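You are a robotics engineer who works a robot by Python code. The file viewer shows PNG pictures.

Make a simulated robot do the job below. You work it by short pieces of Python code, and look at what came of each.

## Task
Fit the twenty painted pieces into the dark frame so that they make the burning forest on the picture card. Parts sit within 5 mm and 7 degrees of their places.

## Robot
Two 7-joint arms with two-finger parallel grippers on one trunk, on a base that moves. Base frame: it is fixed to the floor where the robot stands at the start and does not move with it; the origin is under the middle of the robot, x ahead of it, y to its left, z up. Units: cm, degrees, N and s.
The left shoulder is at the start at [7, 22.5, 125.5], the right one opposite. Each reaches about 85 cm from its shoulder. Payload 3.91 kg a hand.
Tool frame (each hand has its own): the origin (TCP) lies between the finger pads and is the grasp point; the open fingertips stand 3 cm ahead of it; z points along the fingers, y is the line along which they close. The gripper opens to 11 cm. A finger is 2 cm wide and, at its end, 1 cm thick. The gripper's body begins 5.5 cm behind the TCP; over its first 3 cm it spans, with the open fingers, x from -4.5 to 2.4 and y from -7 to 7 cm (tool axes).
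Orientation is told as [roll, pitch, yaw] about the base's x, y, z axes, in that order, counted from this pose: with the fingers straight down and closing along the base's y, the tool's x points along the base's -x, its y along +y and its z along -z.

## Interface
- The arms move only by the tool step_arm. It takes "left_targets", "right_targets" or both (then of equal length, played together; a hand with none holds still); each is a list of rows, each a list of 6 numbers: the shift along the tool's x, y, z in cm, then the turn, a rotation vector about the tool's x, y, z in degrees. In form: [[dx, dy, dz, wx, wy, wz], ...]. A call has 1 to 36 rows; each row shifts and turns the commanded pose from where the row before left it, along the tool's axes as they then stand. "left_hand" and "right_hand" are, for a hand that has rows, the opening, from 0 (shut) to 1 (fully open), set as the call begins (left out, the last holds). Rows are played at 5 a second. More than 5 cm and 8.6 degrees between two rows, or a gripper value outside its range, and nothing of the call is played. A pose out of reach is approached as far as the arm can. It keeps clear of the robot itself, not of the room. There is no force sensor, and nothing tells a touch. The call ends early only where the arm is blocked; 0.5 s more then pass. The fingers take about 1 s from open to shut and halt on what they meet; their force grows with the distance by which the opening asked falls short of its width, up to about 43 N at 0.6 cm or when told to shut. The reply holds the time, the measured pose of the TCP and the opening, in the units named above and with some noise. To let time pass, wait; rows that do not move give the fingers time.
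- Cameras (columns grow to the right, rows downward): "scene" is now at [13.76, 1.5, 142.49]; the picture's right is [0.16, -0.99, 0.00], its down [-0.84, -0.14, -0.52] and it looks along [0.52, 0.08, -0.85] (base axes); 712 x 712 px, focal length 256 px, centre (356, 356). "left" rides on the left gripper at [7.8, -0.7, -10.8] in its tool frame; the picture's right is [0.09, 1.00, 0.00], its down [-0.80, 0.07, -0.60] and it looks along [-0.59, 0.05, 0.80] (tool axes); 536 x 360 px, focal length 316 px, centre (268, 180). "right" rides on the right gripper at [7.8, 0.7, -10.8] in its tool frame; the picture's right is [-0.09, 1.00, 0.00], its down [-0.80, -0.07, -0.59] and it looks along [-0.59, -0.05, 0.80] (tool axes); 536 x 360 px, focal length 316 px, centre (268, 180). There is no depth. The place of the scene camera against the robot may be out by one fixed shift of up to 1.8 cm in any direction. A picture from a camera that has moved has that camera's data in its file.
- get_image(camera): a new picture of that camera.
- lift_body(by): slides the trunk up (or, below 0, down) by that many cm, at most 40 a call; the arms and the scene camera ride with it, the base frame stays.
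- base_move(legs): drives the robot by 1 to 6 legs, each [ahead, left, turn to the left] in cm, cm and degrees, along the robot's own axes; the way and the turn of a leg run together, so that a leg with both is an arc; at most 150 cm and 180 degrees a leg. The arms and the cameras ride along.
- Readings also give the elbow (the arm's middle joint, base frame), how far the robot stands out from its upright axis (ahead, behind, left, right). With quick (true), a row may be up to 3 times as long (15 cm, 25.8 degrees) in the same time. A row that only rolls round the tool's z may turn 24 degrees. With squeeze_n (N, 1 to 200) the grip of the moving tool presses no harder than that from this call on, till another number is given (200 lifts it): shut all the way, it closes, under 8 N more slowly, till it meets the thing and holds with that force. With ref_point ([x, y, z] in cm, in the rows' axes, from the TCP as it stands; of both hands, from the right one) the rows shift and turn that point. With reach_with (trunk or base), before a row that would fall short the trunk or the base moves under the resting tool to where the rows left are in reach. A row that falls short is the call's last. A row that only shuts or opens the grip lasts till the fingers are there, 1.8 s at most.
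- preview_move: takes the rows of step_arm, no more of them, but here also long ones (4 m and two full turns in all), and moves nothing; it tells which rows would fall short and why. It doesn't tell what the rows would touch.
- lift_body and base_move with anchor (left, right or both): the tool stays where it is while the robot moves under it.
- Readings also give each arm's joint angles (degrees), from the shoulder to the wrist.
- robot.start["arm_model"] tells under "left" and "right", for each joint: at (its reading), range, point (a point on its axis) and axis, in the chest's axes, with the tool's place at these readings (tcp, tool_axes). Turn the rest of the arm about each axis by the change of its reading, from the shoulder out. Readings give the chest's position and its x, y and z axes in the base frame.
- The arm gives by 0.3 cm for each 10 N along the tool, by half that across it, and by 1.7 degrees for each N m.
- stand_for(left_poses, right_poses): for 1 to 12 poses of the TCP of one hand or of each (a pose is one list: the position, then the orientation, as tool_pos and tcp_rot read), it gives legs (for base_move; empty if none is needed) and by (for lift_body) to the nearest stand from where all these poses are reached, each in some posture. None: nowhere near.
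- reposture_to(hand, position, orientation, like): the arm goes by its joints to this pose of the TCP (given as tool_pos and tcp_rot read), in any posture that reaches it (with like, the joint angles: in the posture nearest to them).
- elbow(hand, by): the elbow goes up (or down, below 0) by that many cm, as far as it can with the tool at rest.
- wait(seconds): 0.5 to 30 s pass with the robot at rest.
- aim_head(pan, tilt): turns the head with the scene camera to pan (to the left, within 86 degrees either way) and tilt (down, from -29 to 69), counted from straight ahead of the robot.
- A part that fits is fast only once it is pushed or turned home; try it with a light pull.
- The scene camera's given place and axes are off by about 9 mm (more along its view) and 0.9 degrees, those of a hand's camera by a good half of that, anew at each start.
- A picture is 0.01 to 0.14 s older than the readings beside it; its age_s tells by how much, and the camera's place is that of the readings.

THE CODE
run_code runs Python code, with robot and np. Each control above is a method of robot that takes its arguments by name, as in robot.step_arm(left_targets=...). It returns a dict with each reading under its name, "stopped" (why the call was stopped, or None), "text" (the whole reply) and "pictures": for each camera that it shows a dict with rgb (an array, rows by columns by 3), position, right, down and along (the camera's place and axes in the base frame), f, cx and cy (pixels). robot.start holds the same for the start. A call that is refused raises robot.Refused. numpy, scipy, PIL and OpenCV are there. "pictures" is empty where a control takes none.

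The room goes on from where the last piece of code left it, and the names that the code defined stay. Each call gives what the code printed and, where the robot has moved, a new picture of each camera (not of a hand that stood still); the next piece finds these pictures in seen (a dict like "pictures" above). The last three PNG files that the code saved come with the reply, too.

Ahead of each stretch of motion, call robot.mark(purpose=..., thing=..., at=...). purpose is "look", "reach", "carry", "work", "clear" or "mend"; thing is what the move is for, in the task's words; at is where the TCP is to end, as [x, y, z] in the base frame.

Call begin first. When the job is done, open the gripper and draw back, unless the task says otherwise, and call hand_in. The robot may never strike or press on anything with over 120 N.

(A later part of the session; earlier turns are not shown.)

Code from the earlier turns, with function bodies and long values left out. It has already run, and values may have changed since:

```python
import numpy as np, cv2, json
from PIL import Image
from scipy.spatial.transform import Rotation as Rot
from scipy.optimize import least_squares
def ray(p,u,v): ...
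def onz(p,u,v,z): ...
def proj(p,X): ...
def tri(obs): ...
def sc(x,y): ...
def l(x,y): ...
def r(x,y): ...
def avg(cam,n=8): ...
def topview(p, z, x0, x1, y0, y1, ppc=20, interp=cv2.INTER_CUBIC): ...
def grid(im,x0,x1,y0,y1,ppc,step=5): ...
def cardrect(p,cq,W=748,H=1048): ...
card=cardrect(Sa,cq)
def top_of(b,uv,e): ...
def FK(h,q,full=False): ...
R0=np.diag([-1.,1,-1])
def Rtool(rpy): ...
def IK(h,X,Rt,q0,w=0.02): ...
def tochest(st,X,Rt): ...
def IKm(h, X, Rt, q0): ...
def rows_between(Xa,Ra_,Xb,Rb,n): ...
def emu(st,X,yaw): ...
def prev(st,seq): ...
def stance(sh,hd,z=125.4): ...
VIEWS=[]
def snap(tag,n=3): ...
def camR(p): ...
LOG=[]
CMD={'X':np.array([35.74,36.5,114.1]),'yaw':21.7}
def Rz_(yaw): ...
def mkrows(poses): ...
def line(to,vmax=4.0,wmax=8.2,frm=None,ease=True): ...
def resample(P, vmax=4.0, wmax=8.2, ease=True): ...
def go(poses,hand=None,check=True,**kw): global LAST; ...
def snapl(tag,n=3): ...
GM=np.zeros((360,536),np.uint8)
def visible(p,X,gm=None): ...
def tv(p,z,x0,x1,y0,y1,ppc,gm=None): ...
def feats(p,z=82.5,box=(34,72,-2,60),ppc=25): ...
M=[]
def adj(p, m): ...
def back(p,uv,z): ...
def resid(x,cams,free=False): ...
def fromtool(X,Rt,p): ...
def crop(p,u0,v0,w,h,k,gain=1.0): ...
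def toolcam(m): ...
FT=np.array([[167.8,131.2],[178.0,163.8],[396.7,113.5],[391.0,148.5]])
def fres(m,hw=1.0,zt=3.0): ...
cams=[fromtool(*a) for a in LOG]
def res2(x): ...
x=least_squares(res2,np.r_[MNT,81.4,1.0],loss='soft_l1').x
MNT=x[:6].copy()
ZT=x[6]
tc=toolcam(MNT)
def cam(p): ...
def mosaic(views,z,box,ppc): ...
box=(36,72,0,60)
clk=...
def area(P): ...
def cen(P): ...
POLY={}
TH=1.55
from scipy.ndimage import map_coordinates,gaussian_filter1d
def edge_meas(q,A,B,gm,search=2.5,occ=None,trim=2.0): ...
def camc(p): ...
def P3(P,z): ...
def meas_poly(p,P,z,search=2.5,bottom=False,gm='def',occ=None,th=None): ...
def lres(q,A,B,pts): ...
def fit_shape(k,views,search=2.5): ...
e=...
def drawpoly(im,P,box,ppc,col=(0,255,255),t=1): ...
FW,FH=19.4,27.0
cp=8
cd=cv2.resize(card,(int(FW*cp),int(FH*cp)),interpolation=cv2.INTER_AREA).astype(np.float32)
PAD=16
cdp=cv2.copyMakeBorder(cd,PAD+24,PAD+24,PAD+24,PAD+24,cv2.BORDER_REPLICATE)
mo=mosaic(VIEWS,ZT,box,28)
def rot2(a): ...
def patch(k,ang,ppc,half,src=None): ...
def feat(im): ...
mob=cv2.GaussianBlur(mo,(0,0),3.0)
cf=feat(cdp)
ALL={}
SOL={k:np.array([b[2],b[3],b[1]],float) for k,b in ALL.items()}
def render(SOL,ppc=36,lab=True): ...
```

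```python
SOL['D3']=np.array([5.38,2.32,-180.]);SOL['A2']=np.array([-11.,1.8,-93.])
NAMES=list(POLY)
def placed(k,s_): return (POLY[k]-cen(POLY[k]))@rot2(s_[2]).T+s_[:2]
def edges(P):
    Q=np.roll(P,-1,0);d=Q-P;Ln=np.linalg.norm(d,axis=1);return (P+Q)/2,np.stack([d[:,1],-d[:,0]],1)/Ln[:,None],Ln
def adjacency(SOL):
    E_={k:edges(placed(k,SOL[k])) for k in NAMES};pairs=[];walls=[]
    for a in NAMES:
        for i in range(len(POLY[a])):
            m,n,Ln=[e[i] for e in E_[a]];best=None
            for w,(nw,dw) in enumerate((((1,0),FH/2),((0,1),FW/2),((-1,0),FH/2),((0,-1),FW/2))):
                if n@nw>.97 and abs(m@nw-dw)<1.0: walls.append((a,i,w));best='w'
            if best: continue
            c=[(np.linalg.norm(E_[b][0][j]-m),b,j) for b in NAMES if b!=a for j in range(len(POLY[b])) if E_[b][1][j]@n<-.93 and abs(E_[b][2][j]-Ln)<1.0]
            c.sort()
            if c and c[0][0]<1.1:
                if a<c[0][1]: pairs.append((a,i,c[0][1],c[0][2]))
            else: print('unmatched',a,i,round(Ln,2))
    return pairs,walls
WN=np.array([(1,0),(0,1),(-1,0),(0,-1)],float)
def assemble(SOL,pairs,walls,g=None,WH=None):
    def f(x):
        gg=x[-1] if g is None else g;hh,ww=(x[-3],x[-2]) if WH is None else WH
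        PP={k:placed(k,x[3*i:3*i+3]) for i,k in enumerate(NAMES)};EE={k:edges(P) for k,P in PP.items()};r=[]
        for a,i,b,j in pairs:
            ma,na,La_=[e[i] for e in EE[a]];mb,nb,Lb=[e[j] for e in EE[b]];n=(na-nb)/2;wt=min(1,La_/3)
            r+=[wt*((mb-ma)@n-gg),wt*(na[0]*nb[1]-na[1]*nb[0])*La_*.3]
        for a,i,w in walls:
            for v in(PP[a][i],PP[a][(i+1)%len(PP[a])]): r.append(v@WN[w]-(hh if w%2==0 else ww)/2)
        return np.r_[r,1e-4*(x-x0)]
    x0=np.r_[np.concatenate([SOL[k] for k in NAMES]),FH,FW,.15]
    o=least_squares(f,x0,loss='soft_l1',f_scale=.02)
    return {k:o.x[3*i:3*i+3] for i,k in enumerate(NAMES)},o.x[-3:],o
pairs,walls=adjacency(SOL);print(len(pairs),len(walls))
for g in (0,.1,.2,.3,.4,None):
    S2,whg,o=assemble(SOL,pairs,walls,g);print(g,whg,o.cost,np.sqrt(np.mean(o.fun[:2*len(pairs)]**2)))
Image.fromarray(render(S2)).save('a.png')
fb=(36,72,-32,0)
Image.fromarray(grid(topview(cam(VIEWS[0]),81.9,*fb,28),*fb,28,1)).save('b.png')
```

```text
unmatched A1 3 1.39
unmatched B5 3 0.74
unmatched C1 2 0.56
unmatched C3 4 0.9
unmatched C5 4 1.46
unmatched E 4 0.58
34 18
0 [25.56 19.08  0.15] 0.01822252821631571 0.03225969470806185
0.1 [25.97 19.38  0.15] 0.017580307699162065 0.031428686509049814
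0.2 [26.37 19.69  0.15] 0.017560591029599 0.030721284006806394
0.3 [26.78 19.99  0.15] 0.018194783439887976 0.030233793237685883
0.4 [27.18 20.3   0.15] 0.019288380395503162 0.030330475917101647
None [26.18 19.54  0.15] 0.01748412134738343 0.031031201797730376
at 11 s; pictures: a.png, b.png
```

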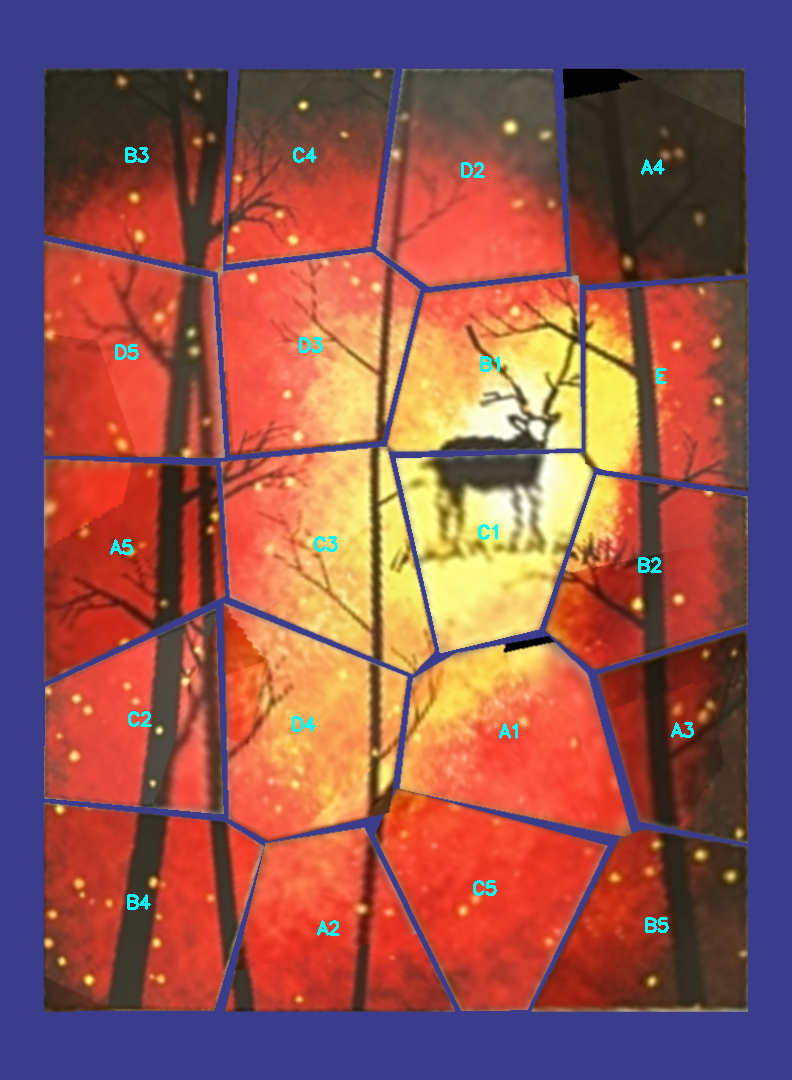

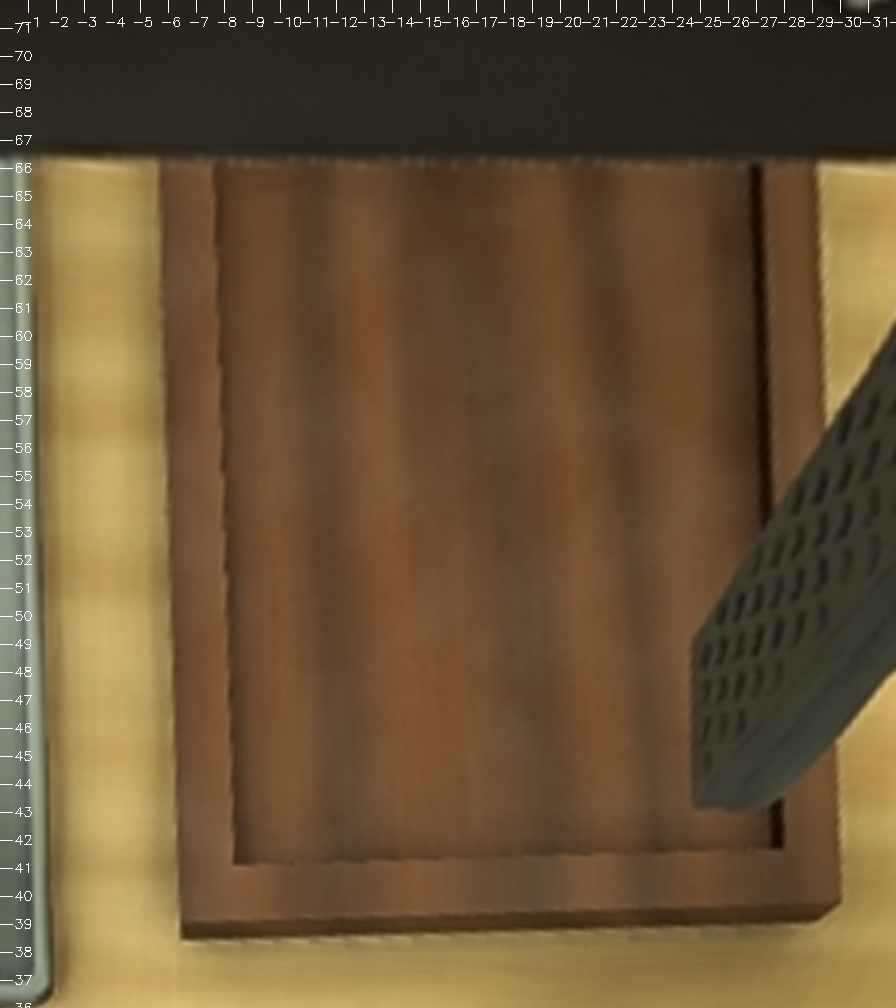

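```python
SOL=S2
ORDER=['A4','B3','C4','D2','D5','D3','E','B1','A5','B2','C1','C3','C2','D4','A3','A1','B4','B5','C5','A2']
def clip_strip(P,t,lo,hi):
    out=[]
    for i in range(len(P)):
        a,b=P[i],P[(i+1)%len(P)];sa,sb=a@t,b@t
        if lo<=sa<=hi: out.append((a,'v',i))
        for L_ in(lo,hi):
            if (sa-L_)*(sb-L_)<0: out.append((a+(b-a)*(L_-sa)/(sb-sa),'e',i))
    return out
def grasps(k):
    P=POLY[k];c=cen(P);m,n,Ln=edges(P);out=[]
    for i in range(len(P)):
        if Ln[i]<1.3: continue
        t=np.array([-n[i][1],n[i][0]]);s0,s1=sorted([P[i]@t,P[(i+1)%len(P)]@t])
        for sc_ in np.arange(s0+.2,s1-.2,.1):
            pts=clip_strip(P,t,sc_-1,sc_+1);far=min(pts,key=lambda z:z[0]@n[i])
            w=(m[i]-far[0])@n[i];sf=far[0]@t;lo,hi=max(s0,sc_-1),min(s1,sc_+1)
            if far[1]=='v':
                al=0;mg=min(sf-lo,hi-sf)
                if mg<.25: continue
            else:
                al=np.degrees(np.arccos(min(1,-n[far[2]]@n[i])));mg=min(sf-s0,s1-sf)
                if mg<.3 or al>35: continue
            ctr=t*sc_+n[i]*(m[i]@n[i]-w/2);off=sc_-c@t
            out.append(dict(e=i,c=ctr,n=n[i],w=w,al=al,mg=mg,off=off,kind=far[1],far=far[2],cost=al/6+abs(off)**1.5*1.0+(max(0,.7-mg)*3 if far[1]=='v' else .3)))
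    best={}
    for g in out:
        key=(g['e'],g['kind'])
        if key not in best or g['cost']<best[key]['cost']: best[key]=g
    return sorted(best.values(),key=lambda g:g['cost']),out
for k in ORDER:
    print(k,'turn',round(SOL[k][2]))
    for g in grasps(k)[0][:5]:
        a=np.degrees(np.arctan2(*g['n'][::-1]))
        print('    e%d %s%d w %.2f al %.0f mg %.2f off %.2f cost %.1f  dir tray %.0f frame %.0f'%(g['e'],g['kind'],g['far'],g['w'],g['al'],g['mg'],g['off'],g['cost'],a%180,(a+SOL[k][2])%180))
```

```text
A4 turn 85
    e2 e0 w 5.01 al 1 mg 2.00 off -0.02 cost 0.5  dir tray 8 frame 92
    e0 e2 w 5.01 al 1 mg 1.91 off -0.03 cost 0.5  dir tray 6 frame 91
    e1 e3 w 5.94 al 4 mg 1.56 off 0.03 cost 0.9  dir tray 95 frame 180
    e3 e1 w 5.94 al 4 mg 1.50 off -0.04 cost 0.9  dir tray 99 frame 4
B3 turn 83
    e2 e0 w 5.06 al 1 mg 1.60 off 0.03 cost 0.5  dir tray 7 frame 90
    e0 e2 w 5.06 al 1 mg 1.59 off 0.05 cost 0.5  dir tray 6 frame 89
    e3 v1 w 5.59 al 0 mg 0.70 off 1.59 cost 2.0  dir tray 85 frame 168
    e1 e3 w 5.39 al 12 mg 1.50 off 0.00 cost 2.3  dir tray 97 frame 180
    e3 e1 w 5.39 al 12 mg 1.97 off -0.01 cost 2.3  dir tray 85 frame 168
C4 turn 83
    e2 e0 w 4.22 al 3 mg 1.40 off -0.03 cost 0.9  dir tray 3 frame 86
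    e0 e2 w 4.22 al 3 mg 1.90 off -0.03 cost 0.9  dir tray 179 frame 83
    e3 e1 w 5.29 al 7 mg 1.60 off 0.02 cost 1.4  dir tray 104 frame 7
    e1 e3 w 5.29 al 7 mg 0.83 off 0.04 cost 1.4  dir tray 97 frame 0
    e3 v2 w 5.36 al 0 mg 0.72 off -1.28 cost 1.5  dir tray 104 frame 7
D2 turn 7
    e0 v3 w 6.93 al 0 mg 0.73 off -0.04 cost 0.0  dir tray 137 frame 144
    e3 v1 w 6.07 al 0 mg 0.67 off 0.92 cost 1.0  dir tray 173 frame 180
    e1 e3 w 6.04 al 7 mg 0.60 off 0.00 cost 1.4  dir tray 179 frame 6
    e3 e1 w 6.04 al 7 mg 0.97 off 0.02 cost 1.4  dir tray 173 frame 180
    e2 v0 w 5.23 al 0 mg 0.66 off -1.49 cost 1.9  dir tray 87 frame 94
D5 turn 92
    e2 e0 w 4.91 al 4 mg 1.67 off 0.02 cost 1.0  dir tray 178 frame 90
    e0 e2 w 4.91 al 4 mg 1.90 off -0.02 cost 1.0  dir tray 2 frame 94
    e1 v3 w 5.84 al 0 mg 0.67 off 1.40 cost 1.8  dir tray 75 frame 168
    e1 e3 w 5.69 al 12 mg 1.99 off 0.00 cost 2.2  dir tray 75 frame 168
    e3 e1 w 5.69 al 12 mg 1.30 off -0.03 cost 2.2  dir tray 87 frame 179
D3 turn -179
    e1 e3 w 5.23 al 2 mg 1.00 off 0.01 cost 0.6  dir tray 7 frame 7
    e3 e1 w 5.23 al 2 mg 0.65 off 0.04 cost 0.6  dir tray 5 frame 5
    e0 v3 w 6.89 al 0 mg 0.38 off 0.00 cost 1.0  dir tray 141 frame 142
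    e2 v0 w 5.59 al 0 mg 0.67 off -1.18 cost 1.4  dir tray 93 frame 94
    e4 v2 w 5.58 al 0 mg 0.66 off 1.15 cost 1.4  dir tray 75 frame 76
E turn 102
    e1 e3 w 4.52 al 0 mg 2.00 off -0.03 cost 0.3  dir tray 168 frame 90
    e3 e1 w 4.52 al 0 mg 1.32 off -0.04 cost 0.3  dir tray 168 frame 90
    e0 v2 w 5.83 al 0 mg 0.73 off 1.49 cost 1.8  dir tray 70 frame 172
    e0 e2 w 5.66 al 12 mg 1.61 off -0.01 cost 2.3  dir tray 70 frame 172
    e2 e0 w 5.66 al 12 mg 1.40 off 0.02 cost 2.3  dir tray 82 frame 4
B1 turn -144
    e0 e2 w 4.67 al 6 mg 1.70 off 0.04 cost 1.2  dir tray 151 frame 7
    e2 e0 w 4.68 al 6 mg 1.37 off 0.05 cost 1.2  dir tray 145 frame 1
    e1 v3 w 5.29 al 0 mg 0.65 off 1.17 cost 1.4  dir tray 40 frame 76
    e3 e1 w 5.15 al 15 mg 1.20 off -0.01 cost 2.8  dir tray 55 frame 91
    e1 e3 w 5.14 al 15 mg 1.94 off -0.03 cost 2.8  dir tray 40 frame 76
A5 turn -173
    e2 v1 w 5.61 al 0 mg 0.75 off -0.66 cost 0.5  dir tray 18 frame 25
    e1 v3 w 5.04 al 0 mg 0.69 off 0.87 cost 0.9  dir tray 83 frame 90
    e3 e1 w 5.03 al 4 mg 0.40 off 0.01 cost 1.0  dir tray 87 frame 94
    e1 e3 w 5.03 al 4 mg 2.60 off -0.03 cost 1.0  dir tray 83 frame 90
    e0 v2 w 6.20 al 0 mg 0.25 off 1.37 cost 2.9  dir tray 171 frame 178
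B2 turn 87
    e3 v1 w 5.30 al 0 mg 0.76 off 0.33 cost 0.2  dir tray 165 frame 72
    e0 v3 w 5.20 al 0 mg 0.71 off -0.42 cost 0.3  dir tray 110 frame 17
    e2 v0 w 5.39 al 0 mg 0.68 off 0.85 cost 0.8  dir tray 84 frame 172
    e1 e3 w 5.41 al 18 mg 0.50 off 0.03 cost 3.3  dir tray 3 frame 90
    e3 e1 w 5.29 al 18 mg 1.97 off -0.47 cost 3.6  dir tray 165 frame 72
C1 turn 6
    e1 v4 w 5.33 al 0 mg 0.71 off 0.93 cost 0.9  dir tray 65 frame 71
    e4 v2 w 5.31 al 0 mg 0.75 off -0.95 cost 0.9  dir tray 97 frame 103
    e3 v0 w 5.46 al 0 mg 0.69 off 1.24 cost 1.4  dir tray 176 frame 2
    e3 e0 w 5.35 al 12 mg 1.57 off 0.04 cost 2.3  dir tray 176 frame 2
    e0 e3 w 5.32 al 12 mg 1.20 off 0.04 cost 2.3  dir tray 7 frame 14
C3 turn -179
    e3 v1 w 5.57 al 0 mg 0.69 off 0.09 cost 0.0  dir tray 156 frame 157
    e0 v3 w 5.22 al 0 mg 0.75 off -0.40 cost 0.2  dir tray 102 frame 103
    e2 e0 w 5.23 al 9 mg 0.37 off -0.26 cost 2.0  dir tray 93 frame 94
    e0 e2 w 5.21 al 9 mg 2.80 off 0.40 cost 2.1  dir tray 102 frame 103
    e1 e3 w 5.83 al 28 mg 0.90 off -0.02 cost 5.0  dir tray 4 frame 5
C2 turn 97
    e1 v0 w 5.30 al 0 mg 0.69 off -0.75 cost 0.7  dir tray 108 frame 25
    e2 e0 w 4.93 al 3 mg 1.00 off 0.04 cost 0.8  dir tray 173 frame 89
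    e0 e2 w 4.93 al 3 mg 1.50 off -0.05 cost 0.8  dir tray 176 frame 92
    e3 v1 w 5.68 al 0 mg 0.72 off 1.50 cost 1.8  dir tray 78 frame 175
    e0 v3 w 4.97 al 0 mg 0.64 off -1.55 cost 2.1  dir tray 176 frame 92
D4 turn -177
    e0 v3 w 5.69 al 0 mg 0.78 off 0.02 cost 0.0  dir tray 155 frame 158
    e1 v0 w 5.06 al 0 mg 0.68 off -1.10 cost 1.2  dir tray 88 frame 91
    e3 v1 w 6.74 al 0 mg 0.32 off -0.72 cost 1.7  dir tray 10 frame 13
    e1 e4 w 5.00 al 9 mg 2.60 off 0.00 cost 1.8  dir tray 88 frame 91
    e4 e1 w 5.00 al 9 mg 0.81 off 0.04 cost 1.8  dir tray 79 frame 82
A3 turn 175
    e0 v3 w 5.68 al 0 mg 0.76 off -0.57 cost 0.4  dir tray 21 frame 16
    e2 v0 w 5.80 al 0 mg 0.71 off 0.80 cost 0.7  dir tray 173 frame 169
    e3 v1 w 4.18 al 0 mg 0.71 off 1.43 cost 1.7  dir tray 95 frame 90
    e3 e1 w 3.98 al 16 mg 1.91 off 0.03 cost 3.0  dir tray 95 frame 90
    e1 e3 w 3.97 al 16 mg 1.30 off -0.03 cost 3.0  dir tray 111 frame 106
A1 turn -5
    e5 v2 w 5.02 al 0 mg 0.72 off 0.09 cost 0.0  dir tray 173 frame 168
    e0 v5 w 5.90 al 0 mg 0.75 off -0.30 cost 0.2  dir tray 110 frame 105
    e4 e0 w 6.04 al 22 mg 0.80 off 0.01 cost 4.0  dir tray 88 frame 83
    e2 e5 w 5.22 al 22 mg 0.50 off 0.04 cost 4.0  dir tray 15 frame 10
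    e0 e4 w 5.88 al 22 mg 1.64 off 0.50 cost 4.3  dir tray 110 frame 105
B4 turn 84
    e2 e4 w 5.62 al 6 mg 1.98 off 0.01 cost 1.3  dir tray 90 frame 174
    e4 e2 w 5.61 al 6 mg 1.70 off 0.01 cost 1.3  dir tray 96 frame 0
    e3 v1 w 6.12 al 0 mg 0.73 off -1.45 cost 1.8  dir tray 6 frame 90
    e0 v3 w 6.21 al 0 mg 0.62 off 1.68 cost 2.4  dir tray 169 frame 73
    e2 v4 w 5.76 al 0 mg 0.62 off 2.01 cost 3.1  dir tray 90 frame 174
B5 turn 7
    e0 v3 w 5.07 al 0 mg 0.74 off -0.16 cost 0.1  dir tray 173 frame 0
    e4 v1 w 5.37 al 0 mg 0.73 off 0.59 cost 0.5  dir tray 56 frame 63
    e2 e0 w 5.08 al 10 mg 0.33 off -0.44 cost 2.2  dir tray 163 frame 170
    e0 e2 w 5.06 al 10 mg 2.82 off 0.64 cost 2.4  dir tray 173 frame 0
    e1 e4 w 5.41 al 27 mg 1.20 off -0.01 cost 4.8  dir tray 83 frame 90
C5 turn 2
    e3 v1 w 5.52 al 0 mg 0.81 off -0.01 cost 0.0  dir tray 163 frame 165
    e0 v3 w 5.69 al 0 mg 0.79 off 0.08 cost 0.0  dir tray 114 frame 116
    e2 e4 w 5.97 al 2 mg 1.69 off 0.00 cost 0.6  dir tray 62 frame 64
    e2 v4 w 5.99 al 0 mg 0.65 off 1.20 cost 1.5  dir tray 62 frame 64
    e1 e3 w 5.64 al 16 mg 0.40 off 0.64 cost 3.6  dir tray 179 frame 1
A2 turn -93
    e2 v1 w 5.74 al 0 mg 0.75 off -0.35 cost 0.2  dir tray 30 frame 116
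    e1 v3 w 5.10 al 0 mg 0.73 off 0.66 cost 0.5  dir tray 93 frame 180
    e0 v2 w 6.23 al 0 mg 0.68 off 0.95 cost 1.0  dir tray 170 frame 77
    e3 e1 w 5.10 al 9 mg 0.40 off 0.02 cost 1.8  dir tray 102 frame 9
    e1 e3 w 5.09 al 9 mg 2.60 off -0.14 cost 1.8  dir tray 93 frame 180
at 11 s; pictures: none, as the robot has not moved
```

```python
ths=[]
for p in VIEWS:
    q=cam(p);o=[]
    for k,P in POLY.items():
        for m in meas_poly(p,P,ZT,2.5,bottom=True):
            i=m['e'];f=lambda t:lres(q,np.r_[P[i],ZT-t],np.r_[P[(i+1)%len(P)],ZT-t],m['pts']).mean()
            a,b=f(1.4),f(1.7);o.append(1.4-a*.3/(b-a))
    print(p['tag'],len(o),np.round(np.percentile(o,[25,50,75]),3))
ims=[]
for zz in (81.0,81.6):
    row=[]
    for p in VIEWS[1:]:
        b_=(66,75,8,40);im,m=tv(cam(p),zz,*b_,24);im[~m]=0;row.append(grid(im,*b_,24,1))
    ims.append(np.vstack(row))
Image.fromarray(np.hstack(ims)).save('a.png')
```

```text
start 9 [1.52 1.66 1.72]
stand 10 [1.59 1.64 1.66]
w1 19 [1.54 1.57 1.61]
w2 12 [1.57 1.64 1.66]
w3 8 [1.53 1.57 1.61]
at 11 s; pictures: a.png
```

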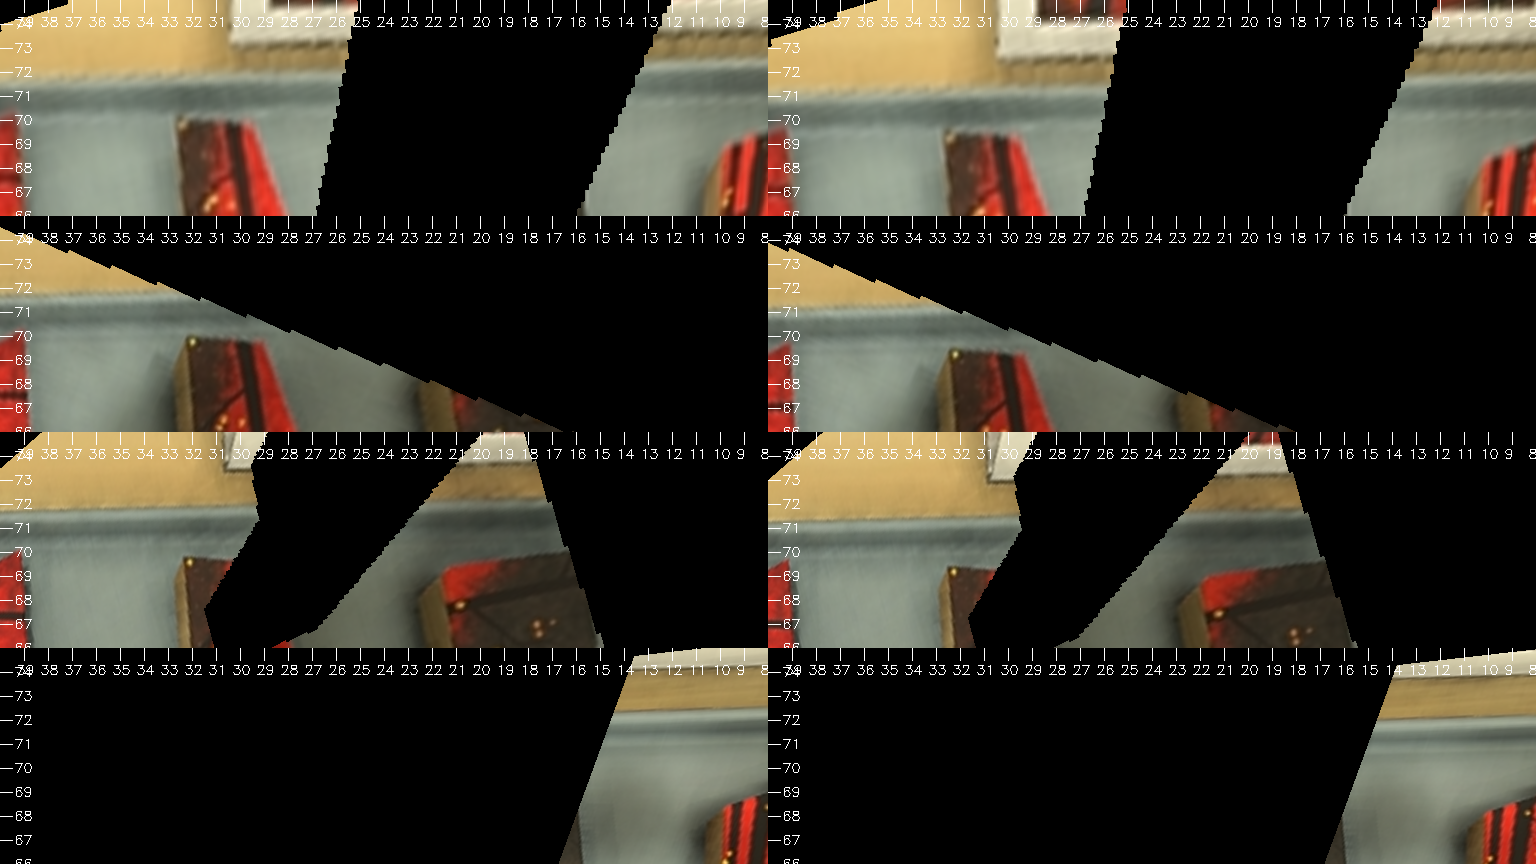

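```python
TH=1.6
FR=np.array([54.65,-17.8,1.5])   # centre of the hollow and its turn
def f2w(s_): return np.r_[rot2(FR[2])@s_[:2]+FR[:2],s_[2]+FR[2]]
def finger_polys(c,n,w,th=1.0,hw=1.0):
    t=np.array([-n[1],n[0]]);return [np.array([c+sg*n*(w/2+a)+t*b for a,b in((0,-hw),(th,-hw),(th,hw),(0,hw))]) for sg in(1,-1)]
def sep(P,Q):
    best=-1e9
    for A,B in((P,Q),(Q,P)):
        if area(A)<0: A=A[::-1]
        m,n,_=edges(A);best=max(best,((B[None]-m[:,None])*n[:,None]).sum(-1).min(1).max())
    return best
def j7(xy,yaw): return -yaw-(209-np.degrees(np.arctan2(xy[1]-14.1,xy[0]-20.3)))
def options(k,done):
    out=[];tw=f2w(SOL[k]);c0=cen(POLY[k])
    for g in grasps(k)[0]:
        if g['cost']>1.75: continue
        cl=min([sep(F_,POLY[o]) for F_ in finger_polys(g['c'],g['n'],g['w']+1.2) for o in NAMES if o!=k and o not in done]+[9])
        if cl<.25: continue
        pc=rot2(tw[2])@(g['c']-c0)+tw[:2];pn=rot2(tw[2])@g['n']
        fr=min([sep(F_,placed(o,f2w(SOL[o]))) for F_ in finger_polys(pc,pn,g['w']+.6) for o in done]+[9])
        a=np.degrees(np.arctan2(g['n'][1],g['n'][0]))-90
        for y0 in a+180*np.arange(-4,3):
            for tr in tw[2]+np.array([-360,0,360]):
                if abs(tr)<200 and abs(j7(g['c'],y0))<152 and abs(j7(pc,y0+tr))<152:
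                    out.append(dict(g=g,y0=y0,y1=y0+tr,pc=pc,free=fr>.1,cl=cl))
    return out
def T_(a,ya,b,yb): return max(np.linalg.norm(a-b)/4,abs(ya-yb)/8.2)
def plan(order,done):
    st=[(0,CMD['X'][:2],CMD['yaw'],[])];done=list(done)
    for k in order:
        new=[]
        for o in options(k,done):
            c=o['g']['cost']*5+(0 if o['free'] else 4)+T_(o['g']['c'],o['y0'],o['pc'],o['y1'])
            b=min(st,key=lambda z:z[0]+T_(z[1],z[2],o['g']['c'],o['y0']))
            new.append((b[0]+T_(b[1],b[2],o['g']['c'],o['y0'])+c,o['pc'],o['y1'],b[3]+[o]))
        if not new: return 1e9,None
        st=new;done.append(k)
    b=min(st,key=lambda z:z[0]);return b[0],dict(zip(order,b[3]))
import functools
_g=grasps;_gc={}
def grasps(k):
    key=(k,POLY[k].tobytes())
    if key not in _gc: _gc[key]=_g(k)
    return _gc[key]
def show(PL):
    for k,o in PL.items(): g=o['g'];print(k,'e%d %s%d w %.2f al %.0f off %.2f'%(g['e'],g['kind'],g['far'],g['w'],g['al'],g['off']),'yaw %.0f -> %.0f'%(o['y0'],o['y1']),'free' if o['free'] else 'DROP','clear %.1f'%o['cl'])
c,PL=plan(ORDER,[]);print(c);show(PL)
```

```text
674.6780884149892
A4 e2 e0 w 5.01 al 1 off -0.02 yaw -262 -> -176 free clear 1.3
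B3 e0 e2 w 5.06 al 1 off 0.05 yaw -264 -> -180 free clear 2.2
C4 e3 v2 w 5.36 al 0 off -1.28 yaw -346 -> -262 free clear 1.4
D2 e3 v1 w 6.07 al 0 off 0.92 yaw -277 -> -269 free clear 1.0
D5 e0 e2 w 4.91 al 4 off -0.02 yaw -268 -> -175 free clear 1.1
D3 e3 e1 w 5.23 al 2 off 0.04 yaw -85 -> -263 DROP clear 1.3
E e1 e3 w 4.52 al 0 off -0.03 yaw -282 -> -178 free clear 2.1
B1 e0 e2 w 4.67 al 6 off 0.04 yaw -119 -> -262 DROP clear 1.6
A5 e1 v3 w 5.04 al 0 off 0.87 yaw -187 -> -358 free clear 4.8
B2 e3 v1 w 5.30 al 0 off 0.33 yaw -285 -> -197 free clear 1.4
C1 e1 v4 w 5.33 al 0 off 0.93 yaw -205 -> -197 DROP clear 2.5
C3 e3 v1 w 5.57 al 0 off 0.09 yaw -114 -> -291 DROP clear 5.8
C2 e0 e2 w 4.93 al 3 off -0.05 yaw -274 -> -176 free clear 8.4
D4 e0 v3 w 5.69 al 0 off 0.02 yaw -115 -> -290 DROP clear 4.5
A3 e3 v1 w 4.18 al 0 off 1.43 yaw -175 -> -358 DROP clear 4.9
A1 e5 v2 w 5.02 al 0 off 0.09 yaw -277 -> -280 DROP clear 7.6
B4 e4 e2 w 5.61 al 6 off 0.01 yaw -354 -> -268 DROP clear 3.8
B5 e4 v1 w 5.37 al 0 off 0.59 yaw -214 -> -205 free clear 3.6
C5 e0 v3 w 5.69 al 0 off 0.08 yaw -156 -> -152 DROP clear 9.0
A2 e2 v1 w 5.74 al 0 off -0.35 yaw -240 -> -332 DROP clear 9.0
at 11 s; pictures: none, as the robot has not moved
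```

```python
BODY=np.zeros((360,536),np.uint8)
cv2.fillPoly(BODY,[np.array([[0,360],[0,300],[50,238],[150,234],[428,217],[536,210],[536,360]])],1)
def hullmask(m,uv,dil=0):
    h=cv2.convexHull(np.round((uv-.5)*16).astype(np.int32));t=np.zeros_like(m);cv2.fillConvexPoly(t,h,1,cv2.LINE_8,4)
    if dil: t=cv2.dilate(t,np.ones((2*dil+1,2*dil+1),np.uint8))
    m|=t;return m
def gmask(w,dil=1):
    tc=toolcam(MNT);m=BODY.copy()
    for sg in(1,-1):
        for z0,t0,z1,t1 in((3.02,.95,1.0,1.05),(1.25,1.6,-4.5,2.1)):
            V=np.array([[x_,sg*(w/2+y_),z_] for x_ in(-1,1.02) for z_,t_ in((z0,t0),(z1,t1)) for y_ in(0,t_)])
            hullmask(m,proj(tc,V),dil)
    return m
k='A4';o=PL[k];g=o['g']
robot.mark(purpose='reach',thing='dark top-right corner piece',at=[*map(float,g['c']),84.6])
go(line([*g['c'],88.0,o['y0']]),hand=(g['w']+1.6)/11)
v=snapl('A4 hover');v['gm']=gmask(v['w'])
def over(p,polys,k=3,gm=True,box_=None):
    im=cv2.resize(np.clip(p['rgb'],0,255).astype(np.uint8),None,fx=k,fy=k,interpolation=cv2.INTER_CUBIC);q=cam(p)
    for V in polys:
        if ((V-q['position'])@q['along']).min()>3: cv2.polylines(im,[np.round((proj(q,V)*k-.5)*16).astype(np.int32)],True,(0,255,255),1,cv2.LINE_AA,4)
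    if gm and 'gm' in p:
        cs,_=cv2.findContours(cv2.resize(p['gm'],None,fx=k,fy=k,interpolation=cv2.INTER_NEAREST),cv2.RETR_LIST,cv2.CHAIN_APPROX_SIMPLE);cv2.drawContours(im,cs,-1,(0,255,0),1)
    return im if box_ is None else im[box_[1]*k:box_[3]*k,box_[0]*k:box_[2]*k]
Image.fromarray(over(v,[P3(P,ZT) for P in POLY.values()])).save('a.png')
```

```text
t 15.6 pos [66.23, 18.46, 87.96] rot [0.2, 0.0, 97.5] err [-0.27 -0.58 -0.04] w 6.65 q [95.0, 51.9, -119.0, 82.2, -65.4, 6.3, 45.2] chest z 125.35
at 16 s; pictures: scene, right, a.png
```

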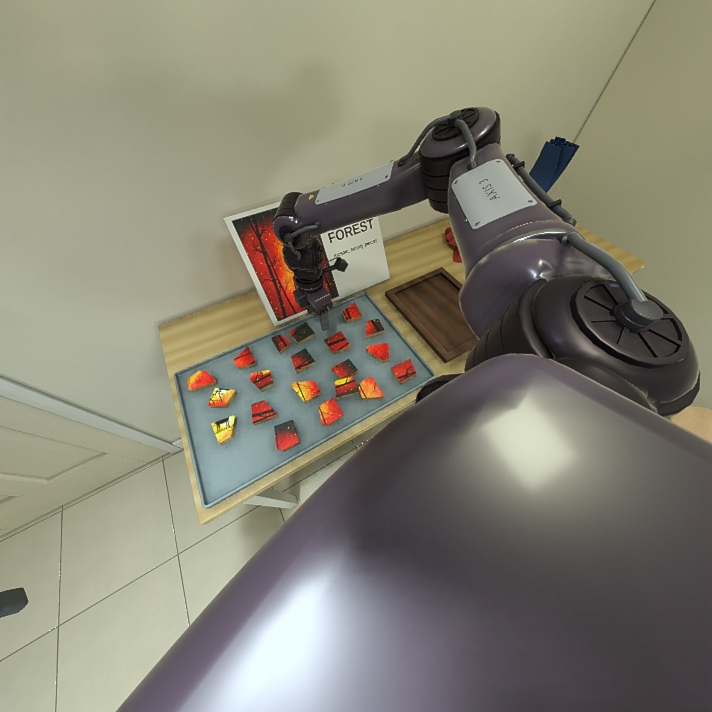

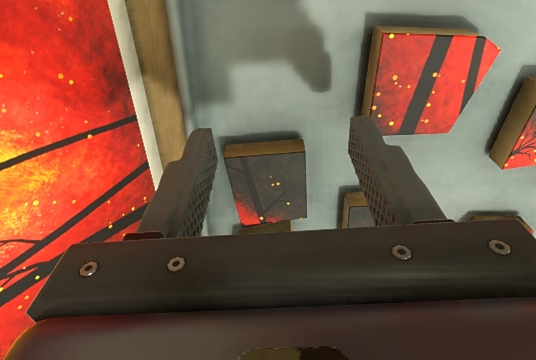

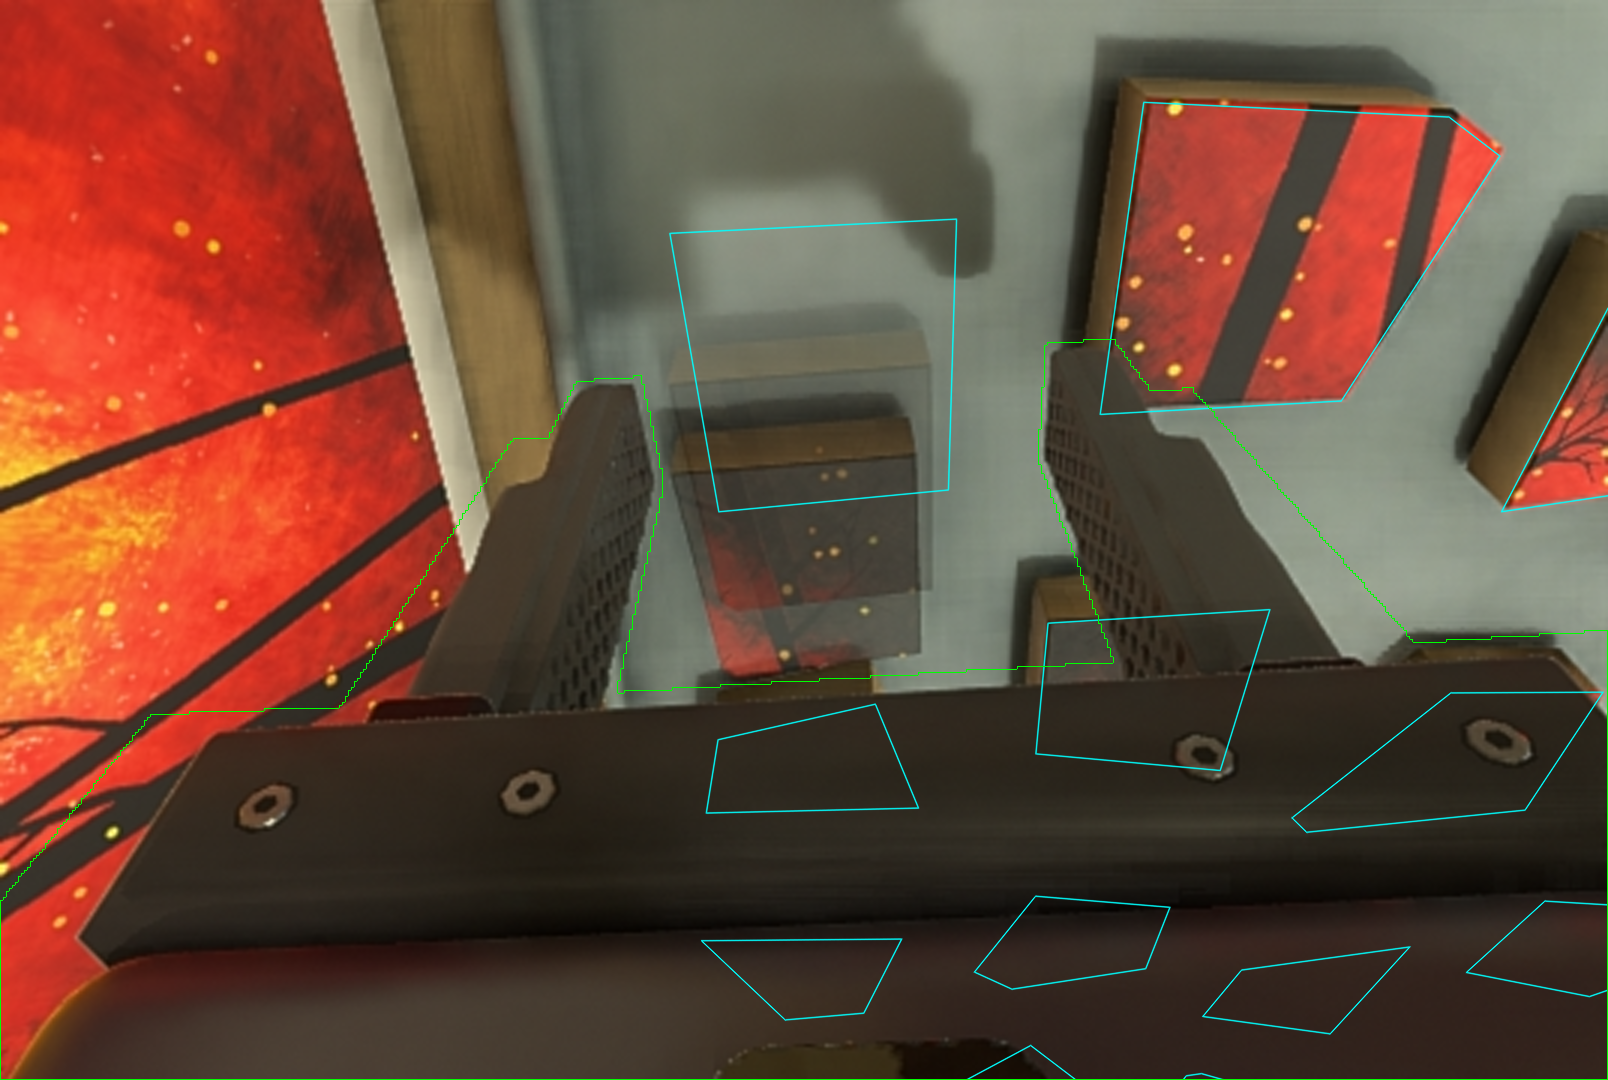

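```python
VIEWS.pop();LOG.pop()
v=snapl('A4 hover');v['gm']=gmask(v['w'])
a=robot.get_image(camera='right')['pictures']['right']
print(np.abs(a['rgb']-v['rgb']).max(),np.abs(seen['right']['rgb']-v['rgb']).max())
b_=(54,76,8,36)
Image.fromarray(grid(topview(cam(v),ZT,*b_,36),*b_,36,1)).save('a.png')
S2a,_=avg('scene',3)
Image.fromarray(crop(S2a,170,280,260,190,5)).save('b.png')
```

```text
8.666672 17.333328
at 16 s; pictures: a.png, b.png
```

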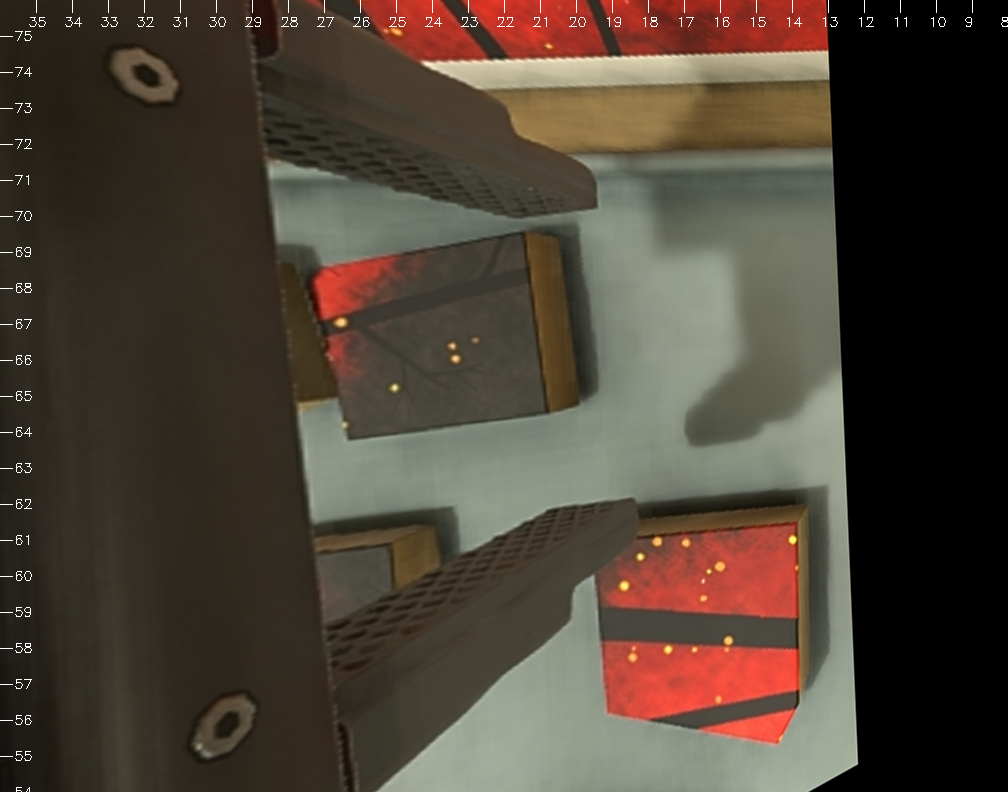

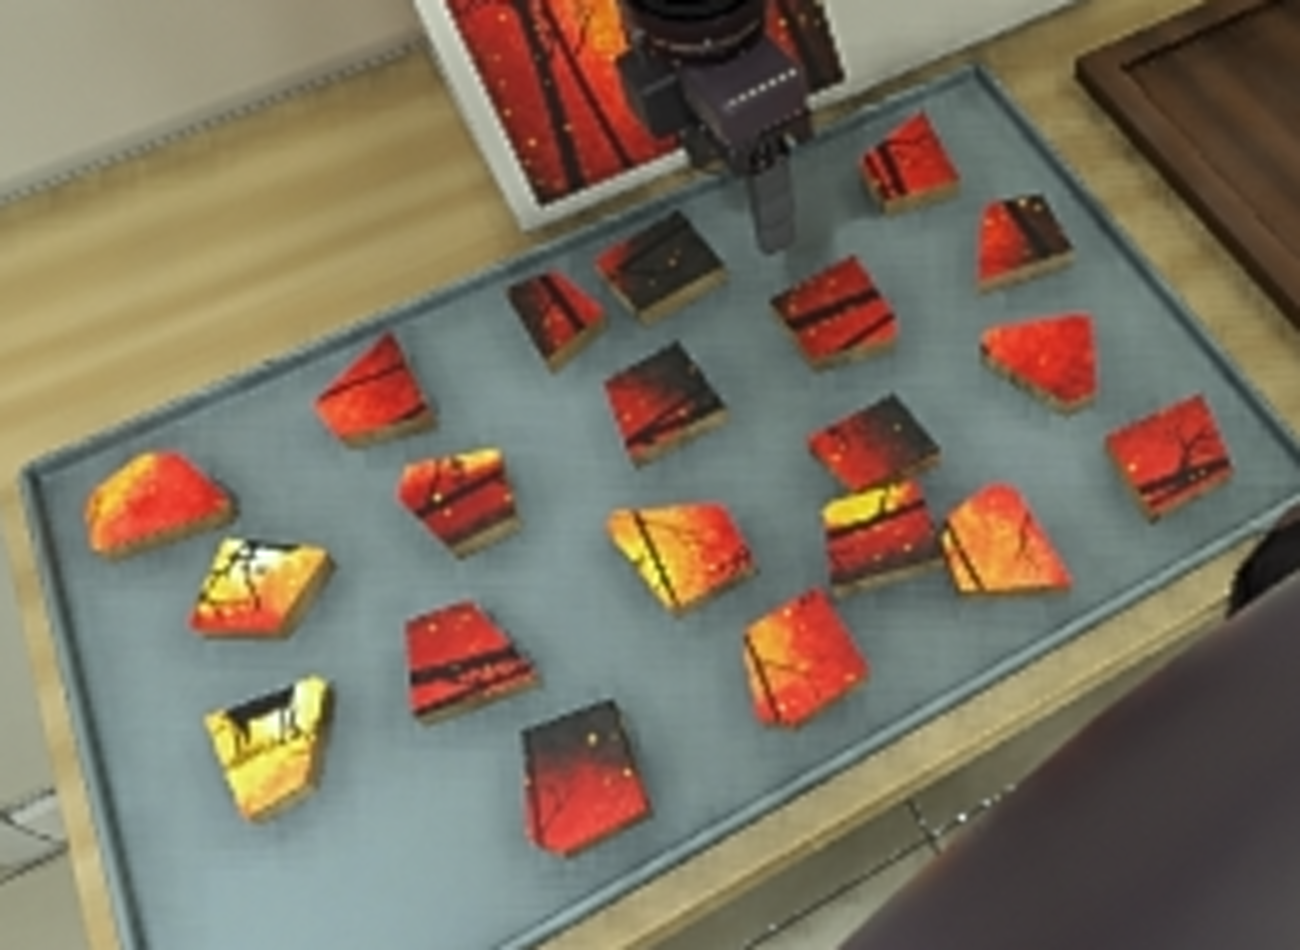

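```python
import scipy.sparse as sp
class Par:
    def __init__(s): s.x=np.zeros(0);s.x0=np.zeros(0);s.sg=np.zeros(0)
    def add(s,v,sg):
        v=np.atleast_1d(np.array(v,float)).ravel();i=np.arange(len(s.x),len(s.x)+len(v))
        s.x=np.r_[s.x,v];s.x0=np.r_[s.x0,v];s.sg=np.r_[s.sg,np.broadcast_to(sg,v.shape)];return i
PR=Par();ZERO=PR.add(0,1e-7)[0]
iM=PR.add(MNT,[.5,.5,.5,.6,.6,.6])
iZ={n:PR.add(z,sg)[0] for n,z,sg in(('tray',ZT,1),('trayb',ZT-1.6,1),('top',82.4,1),('floor',80.8,1),('rim',81.7,1),('table',80.2,1))}
iV={};ST={}
def newstate(k,pose,level,sg=(1,1,5,1e-5,1e-5,1e-5),tool=False):
    st=dict(k=k,i=PR.add(np.r_[pose,np.zeros(6-len(pose))],sg),lev=level,tool=tool);return st
for k in NAMES:
    c=cen(POLY[k]);iV[k]=PR.add(POLY[k]-c,.2).reshape(-1,2);ST[k]=newstate(k,[*c,0],'tray',1e-5)
iFd=PR.add([13.2,9.9,15.2,11.9],.5)
SGN={k:np.ones(iV[k].shape) for k in NAMES}
for k,(a,b) in(('Fin',iFd[:2]),('Fout',iFd[2:])):
    iV[k]=np.array([[a,b]]*4);SGN[k]=np.array([[1,1],[-1,1],[-1,-1],[1,-1]],float)
iFR=PR.add([*FR,0,0,0],[1,1,3,1e-5,1e-5,1e-5])
FST={n:dict(k=k,i=iFR,lev=l_,tool=False) for n,k,l_ in(('in','Fin','rim'),('out','Fout','rim'),('inb','Fin','floor'),('outb','Fout','table'))}
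def shape(k): return PR.x[iV[k]]*SGN[k]
def lift(v,po,zl):
    a=np.radians(po[...,2]);c,s_=np.cos(a),np.sin(a);x=c*v[...,0]-s_*v[...,1];y=s_*v[...,0]+c*v[...,1]
    return np.stack([x+po[...,0],y+po[...,1],zl+po[...,3]+np.radians(po[...,4])*x+np.radians(po[...,5])*y],-1)
def verts(st): return lift(shape(st['k']),PR.x[st['i']],PR.x[iZ[st['lev']]] if st['lev'] else 0.)
HT=(np.zeros(3),R0)    # frame of things in the hand: the tool at the origin, fingers down, yaw 0
NOM=fromtool(np.zeros(3),np.eye(3),VIEWS[0]);NOMp,NOMR=NOM['position'],camR(NOM)
def campose(X,Rt,m,d):
    X=X+d[...,:3];Rt=Rot.from_rotvec(np.radians(d[...,3:])).as_matrix()@Rt
    Rc=Rt@NOMR;return X+(Rt@NOMp)+(Rc@m[...,:3,None])[...,0],Rc@Rot.from_rotvec(np.radians(m[...,3:])).as_matrix()
def cam(p,tool=False):
    if 'id' not in p: p['id']=PR.add(np.zeros(6),[.035,.035,.035,.09,.09,.09])
    p.setdefault('cache',{})
    o,Rc=campose(*(HT if tool else p['tool']),PR.x[iM],np.zeros(6) if tool else PR.x[p['id']])
    q=dict(p);q['position']=o;q['right'],q['down'],q['along']=Rc.T;return q
camc=cam
def toolpose(p):
    d=PR.x[p['id']];return p['tool'][0]+d[:3],Rot.from_rotvec(np.radians(d[3:])).as_matrix()@p['tool'][1]
OBS={}
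def addobs(p,st,ms,sig=.25):
    cam(p);n=len(iV[st['k']]);out=[]
    for m in ms:
        i,j=m['e'],(m['e']+1)%n
        lev=iZ['trayb'] if m.get('bottom') else (iZ[st['lev']] if st['lev'] else ZERO)
        out.append(dict(idx=np.r_[iM,[ZERO]*6 if st['tool'] else p['id'],st['i'],iV[st['k']][i],iV[st['k']][j],lev],sg=np.r_[SGN[st['k']][i],SGN[st['k']][j]],T=HT if st['tool'] else p['tool'],pts=m['pts'],w=min(1,np.sqrt(m['n']/25))/sig*(.5 if m.get('bottom') else 1),tag=p['tag'],k=st['k'],e=i))
    OBS[(id(p),id(st))]=out
def BA(keys=None,free=None,it=6,c=2.0):
    ob=[o for k_ in (OBS if keys is None else keys) for o in OBS[k_]]
    I=np.array([o['idx'] for o in ob]);SG=np.array([o['sg'] for o in ob]);X=np.array([o['T'][0] for o in ob]);Rt=np.array([o['T'][1] for o in ob]);PT=np.array([o['pts'] for o in ob]);W=np.array([o['w'] for o in ob])
    def f(L_):
        o,Rc=campose(X,Rt,L_[:,:6],L_[:,6:12]);v=L_[:,18:22]*SG
        A=np.einsum('ni,nij->nj',lift(v[:,:2],L_[:,12:18],L_[:,22])-o,Rc);B=np.einsum('ni,nij->nj',lift(v[:,2:],L_[:,12:18],L_[:,22])-o,Rc)
        n=np.cross(A,B);n/=np.linalg.norm(n[:,:2],axis=1)[:,None]
        return (PT[...,0]-268)*n[:,:1]+(PT[...,1]-180)*n[:,1:2]+316.4*n[:,2:]
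    N=len(PR.x);fr=np.flatnonzero(PR.sg>2e-5) if free is None else np.array([i for i in free if PR.sg[i]>2e-5])
    for _ in range(it):
        L_=PR.x[I];r=f(L_);J=np.zeros((len(ob),2,23))
        for a in range(23):
            L2=L_.copy();L2[:,a]+=1e-4;J[:,:,a]=(f(L2)-r)/1e-4
        w=W[:,None]/np.sqrt(1+((r*W[:,None])**2).mean(1,keepdims=True)/c**2)*np.ones((1,2))
        Js=sp.coo_matrix(((J*w[...,None]).ravel(),(np.repeat(np.arange(2*len(ob)),23),np.repeat(I,2,0).ravel())),shape=(2*len(ob),N)).tocsc()
        H=(Js.T@Js).toarray()+np.diag(1/PR.sg**2);b=Js.T@(r*w).ravel()+(PR.x-PR.x0)/PR.sg**2
        m=PR.x[iM];f0=fres(m,.98)/.25;Jf=np.stack([(fres(m+1e-4*e,.98)/.25-f0)/1e-4 for e in np.eye(6)],1)
        f0=f0.copy();u=np.tile([.5,0],4);Pm=np.eye(8)-.9*np.outer(u,u);Jf=Pm@Jf;f0=Pm@f0
        H[np.ix_(iM,iM)]+=Jf.T@Jf;b[iM]+=Jf.T@f0
        PR.x[fr]-=np.linalg.solve(H[np.ix_(fr,fr)],b[fr])
    r=f(PR.x[I])
    for o,e in zip(ob,r): o['r']=e
    global MNT,ZT,FR
    MNT=PR.x[iM].copy();ZT=PR.x[iZ['tray']];FR=PR.x[iFR][:3].copy()
    return np.median(np.abs(r)),np.percentile(np.abs(r),90),len(ob)
def meas_state(p,st,search=2.0,occ=None,bottom=False,hole=False):
    q=cam(p,st['tool']);V=verts(st);out=[];gm=p.get('gm',GM);gm=gm if st['tool'] or 'hm' not in p else gm|p['hm']
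    for i in range(len(V)):
        A,B=V[i],V[(i+1)%len(V)];d=B-A;nrm=np.array([d[1],-d[0],0])*(-1 if hole else 1);mid=(A+B)/2
        if (mid-q['position'])@q['along']<5: continue
        facing=nrm@(q['position']-mid)>0
        a,b=proj(q,A),proj(q,B);t=(b-a)/np.linalg.norm(b-a);sd=proj(q,mid-[0,0,TH])-a;side=abs(sd[0]*t[1]-sd[1]*t[0])
        if facing and .4<side<3: continue
        if bottom:
            if not facing or side<5: continue
            A=A-[0,0,TH];B=B-[0,0,TH]
        m=edge_meas(q,A,B,gm,min(search,max(1.25,side*.45)) if facing and side>=3 else search,occ)
        if m: m.update(e=i,bottom=bottom);out.append(m)
    return out
ONTRAY=list(NAMES)
def obs_tray(p,search=2.0):
    p.setdefault('tray',{k:ST[k] for k in ONTRAY})
    for k,st in p['tray'].items(): addobs(p,st,meas_state(p,st,search))
for p in VIEWS[:5]: obs_tray(p)
print(BA(),MNT,ZT)
def fit_to(k,Pw):
    S_=shape(k);a=S_-S_.mean(0);b=Pw-Pw.mean(0);an=np.degrees(np.arctan2((a[:,0]*b[:,1]-a[:,1]*b[:,0]).sum(),(a*b).sum()))
    return np.r_[Pw.mean(0)-rot2(an)@S_.mean(0),an]
print(verts(ST['A4']))
cl=np.array([[76-v_/36,36-u_/36] for u_,v_ in((311,270),(526,233),(547,412),(348,438))])
old=verts(ST['A4'])[:,:2];cl=cl[[np.argmin(np.linalg.norm(cl-cl.mean(0)-(w_-old.mean(0)),axis=1)) for w_ in old]]
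ST['A4']=newstate('A4',fit_to('A4',cl),'tray');print(PR.x[ST['A4']['i']])
for se in(4,2,2):
    obs_tray(v,se);print(BA(),MNT,ZT,PR.x[v['id']])
for p in VIEWS: obs_tray(p)
print(BA(),MNT,ZT);print([np.round(PR.x[p['id']],2).tolist() for p in VIEWS])
Image.fromarray(over(v,[verts(ST[k]) for k in ONTRAY])).save('a.png')
```

```text
(np.float64(0.06040578212656955), np.float64(0.19839575331484838), 218) [-0.57 -0.09 -0.08 -0.3  -0.26 -0.2 ] 82.1980968763182
[[63.76 21.59 82.2 ]
 [64.3  15.95 82.2 ]
 [69.36 16.42 82.2 ]
 [68.56 22.34 82.2 ]]
[66.64 23.96  2.17  0.    0.    0.  ]
(np.float64(0.06552304100526563), np.float64(0.2261995772486344), 231) [-0.57 -0.09 -0.08 -0.32 -0.27 -0.19] 82.18434625059508 [ 0.    0.05 -0.    0.05 -0.06  0.03]
(np.float64(0.06652651371354601), np.float64(0.2254023131144081), 231) [-0.57 -0.09 -0.08 -0.31 -0.27 -0.19] 82.18474576459901 [ 0.    0.05 -0.    0.04 -0.06  0.03]
(np.float64(0.06655939749105677), np.float64(0.22532873144979107), 231) [-0.57 -0.09 -0.08 -0.31 -0.27 -0.19] 82.18469246914312 [ 0.    0.05 -0.    0.04 -0.06  0.03]
(np.float64(0.06455381764998691), np.float64(0.2231401585467907), 233) [-0.57 -0.09 -0.08 -0.32 -0.27 -0.19] 82.18659192125325
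[[-0.03, 0.01, 0.01, 0.08, 0.01, 0.06], [-0.03, -0.03, 0.0, -0.04, 0.06, -0.1], [-0.02, -0.01, -0.01, -0.01, -0.03, 0.0], [-0.01, 0.03, 0.03, -0.0, -0.01, -0.06], [0.03, 0.03, -0.03, 0.03, -0.03, -0.02], [-0.0, 0.05, -0.0, 0.04, -0.06, 0.03]]
at 16 s; pictures: a.png
```

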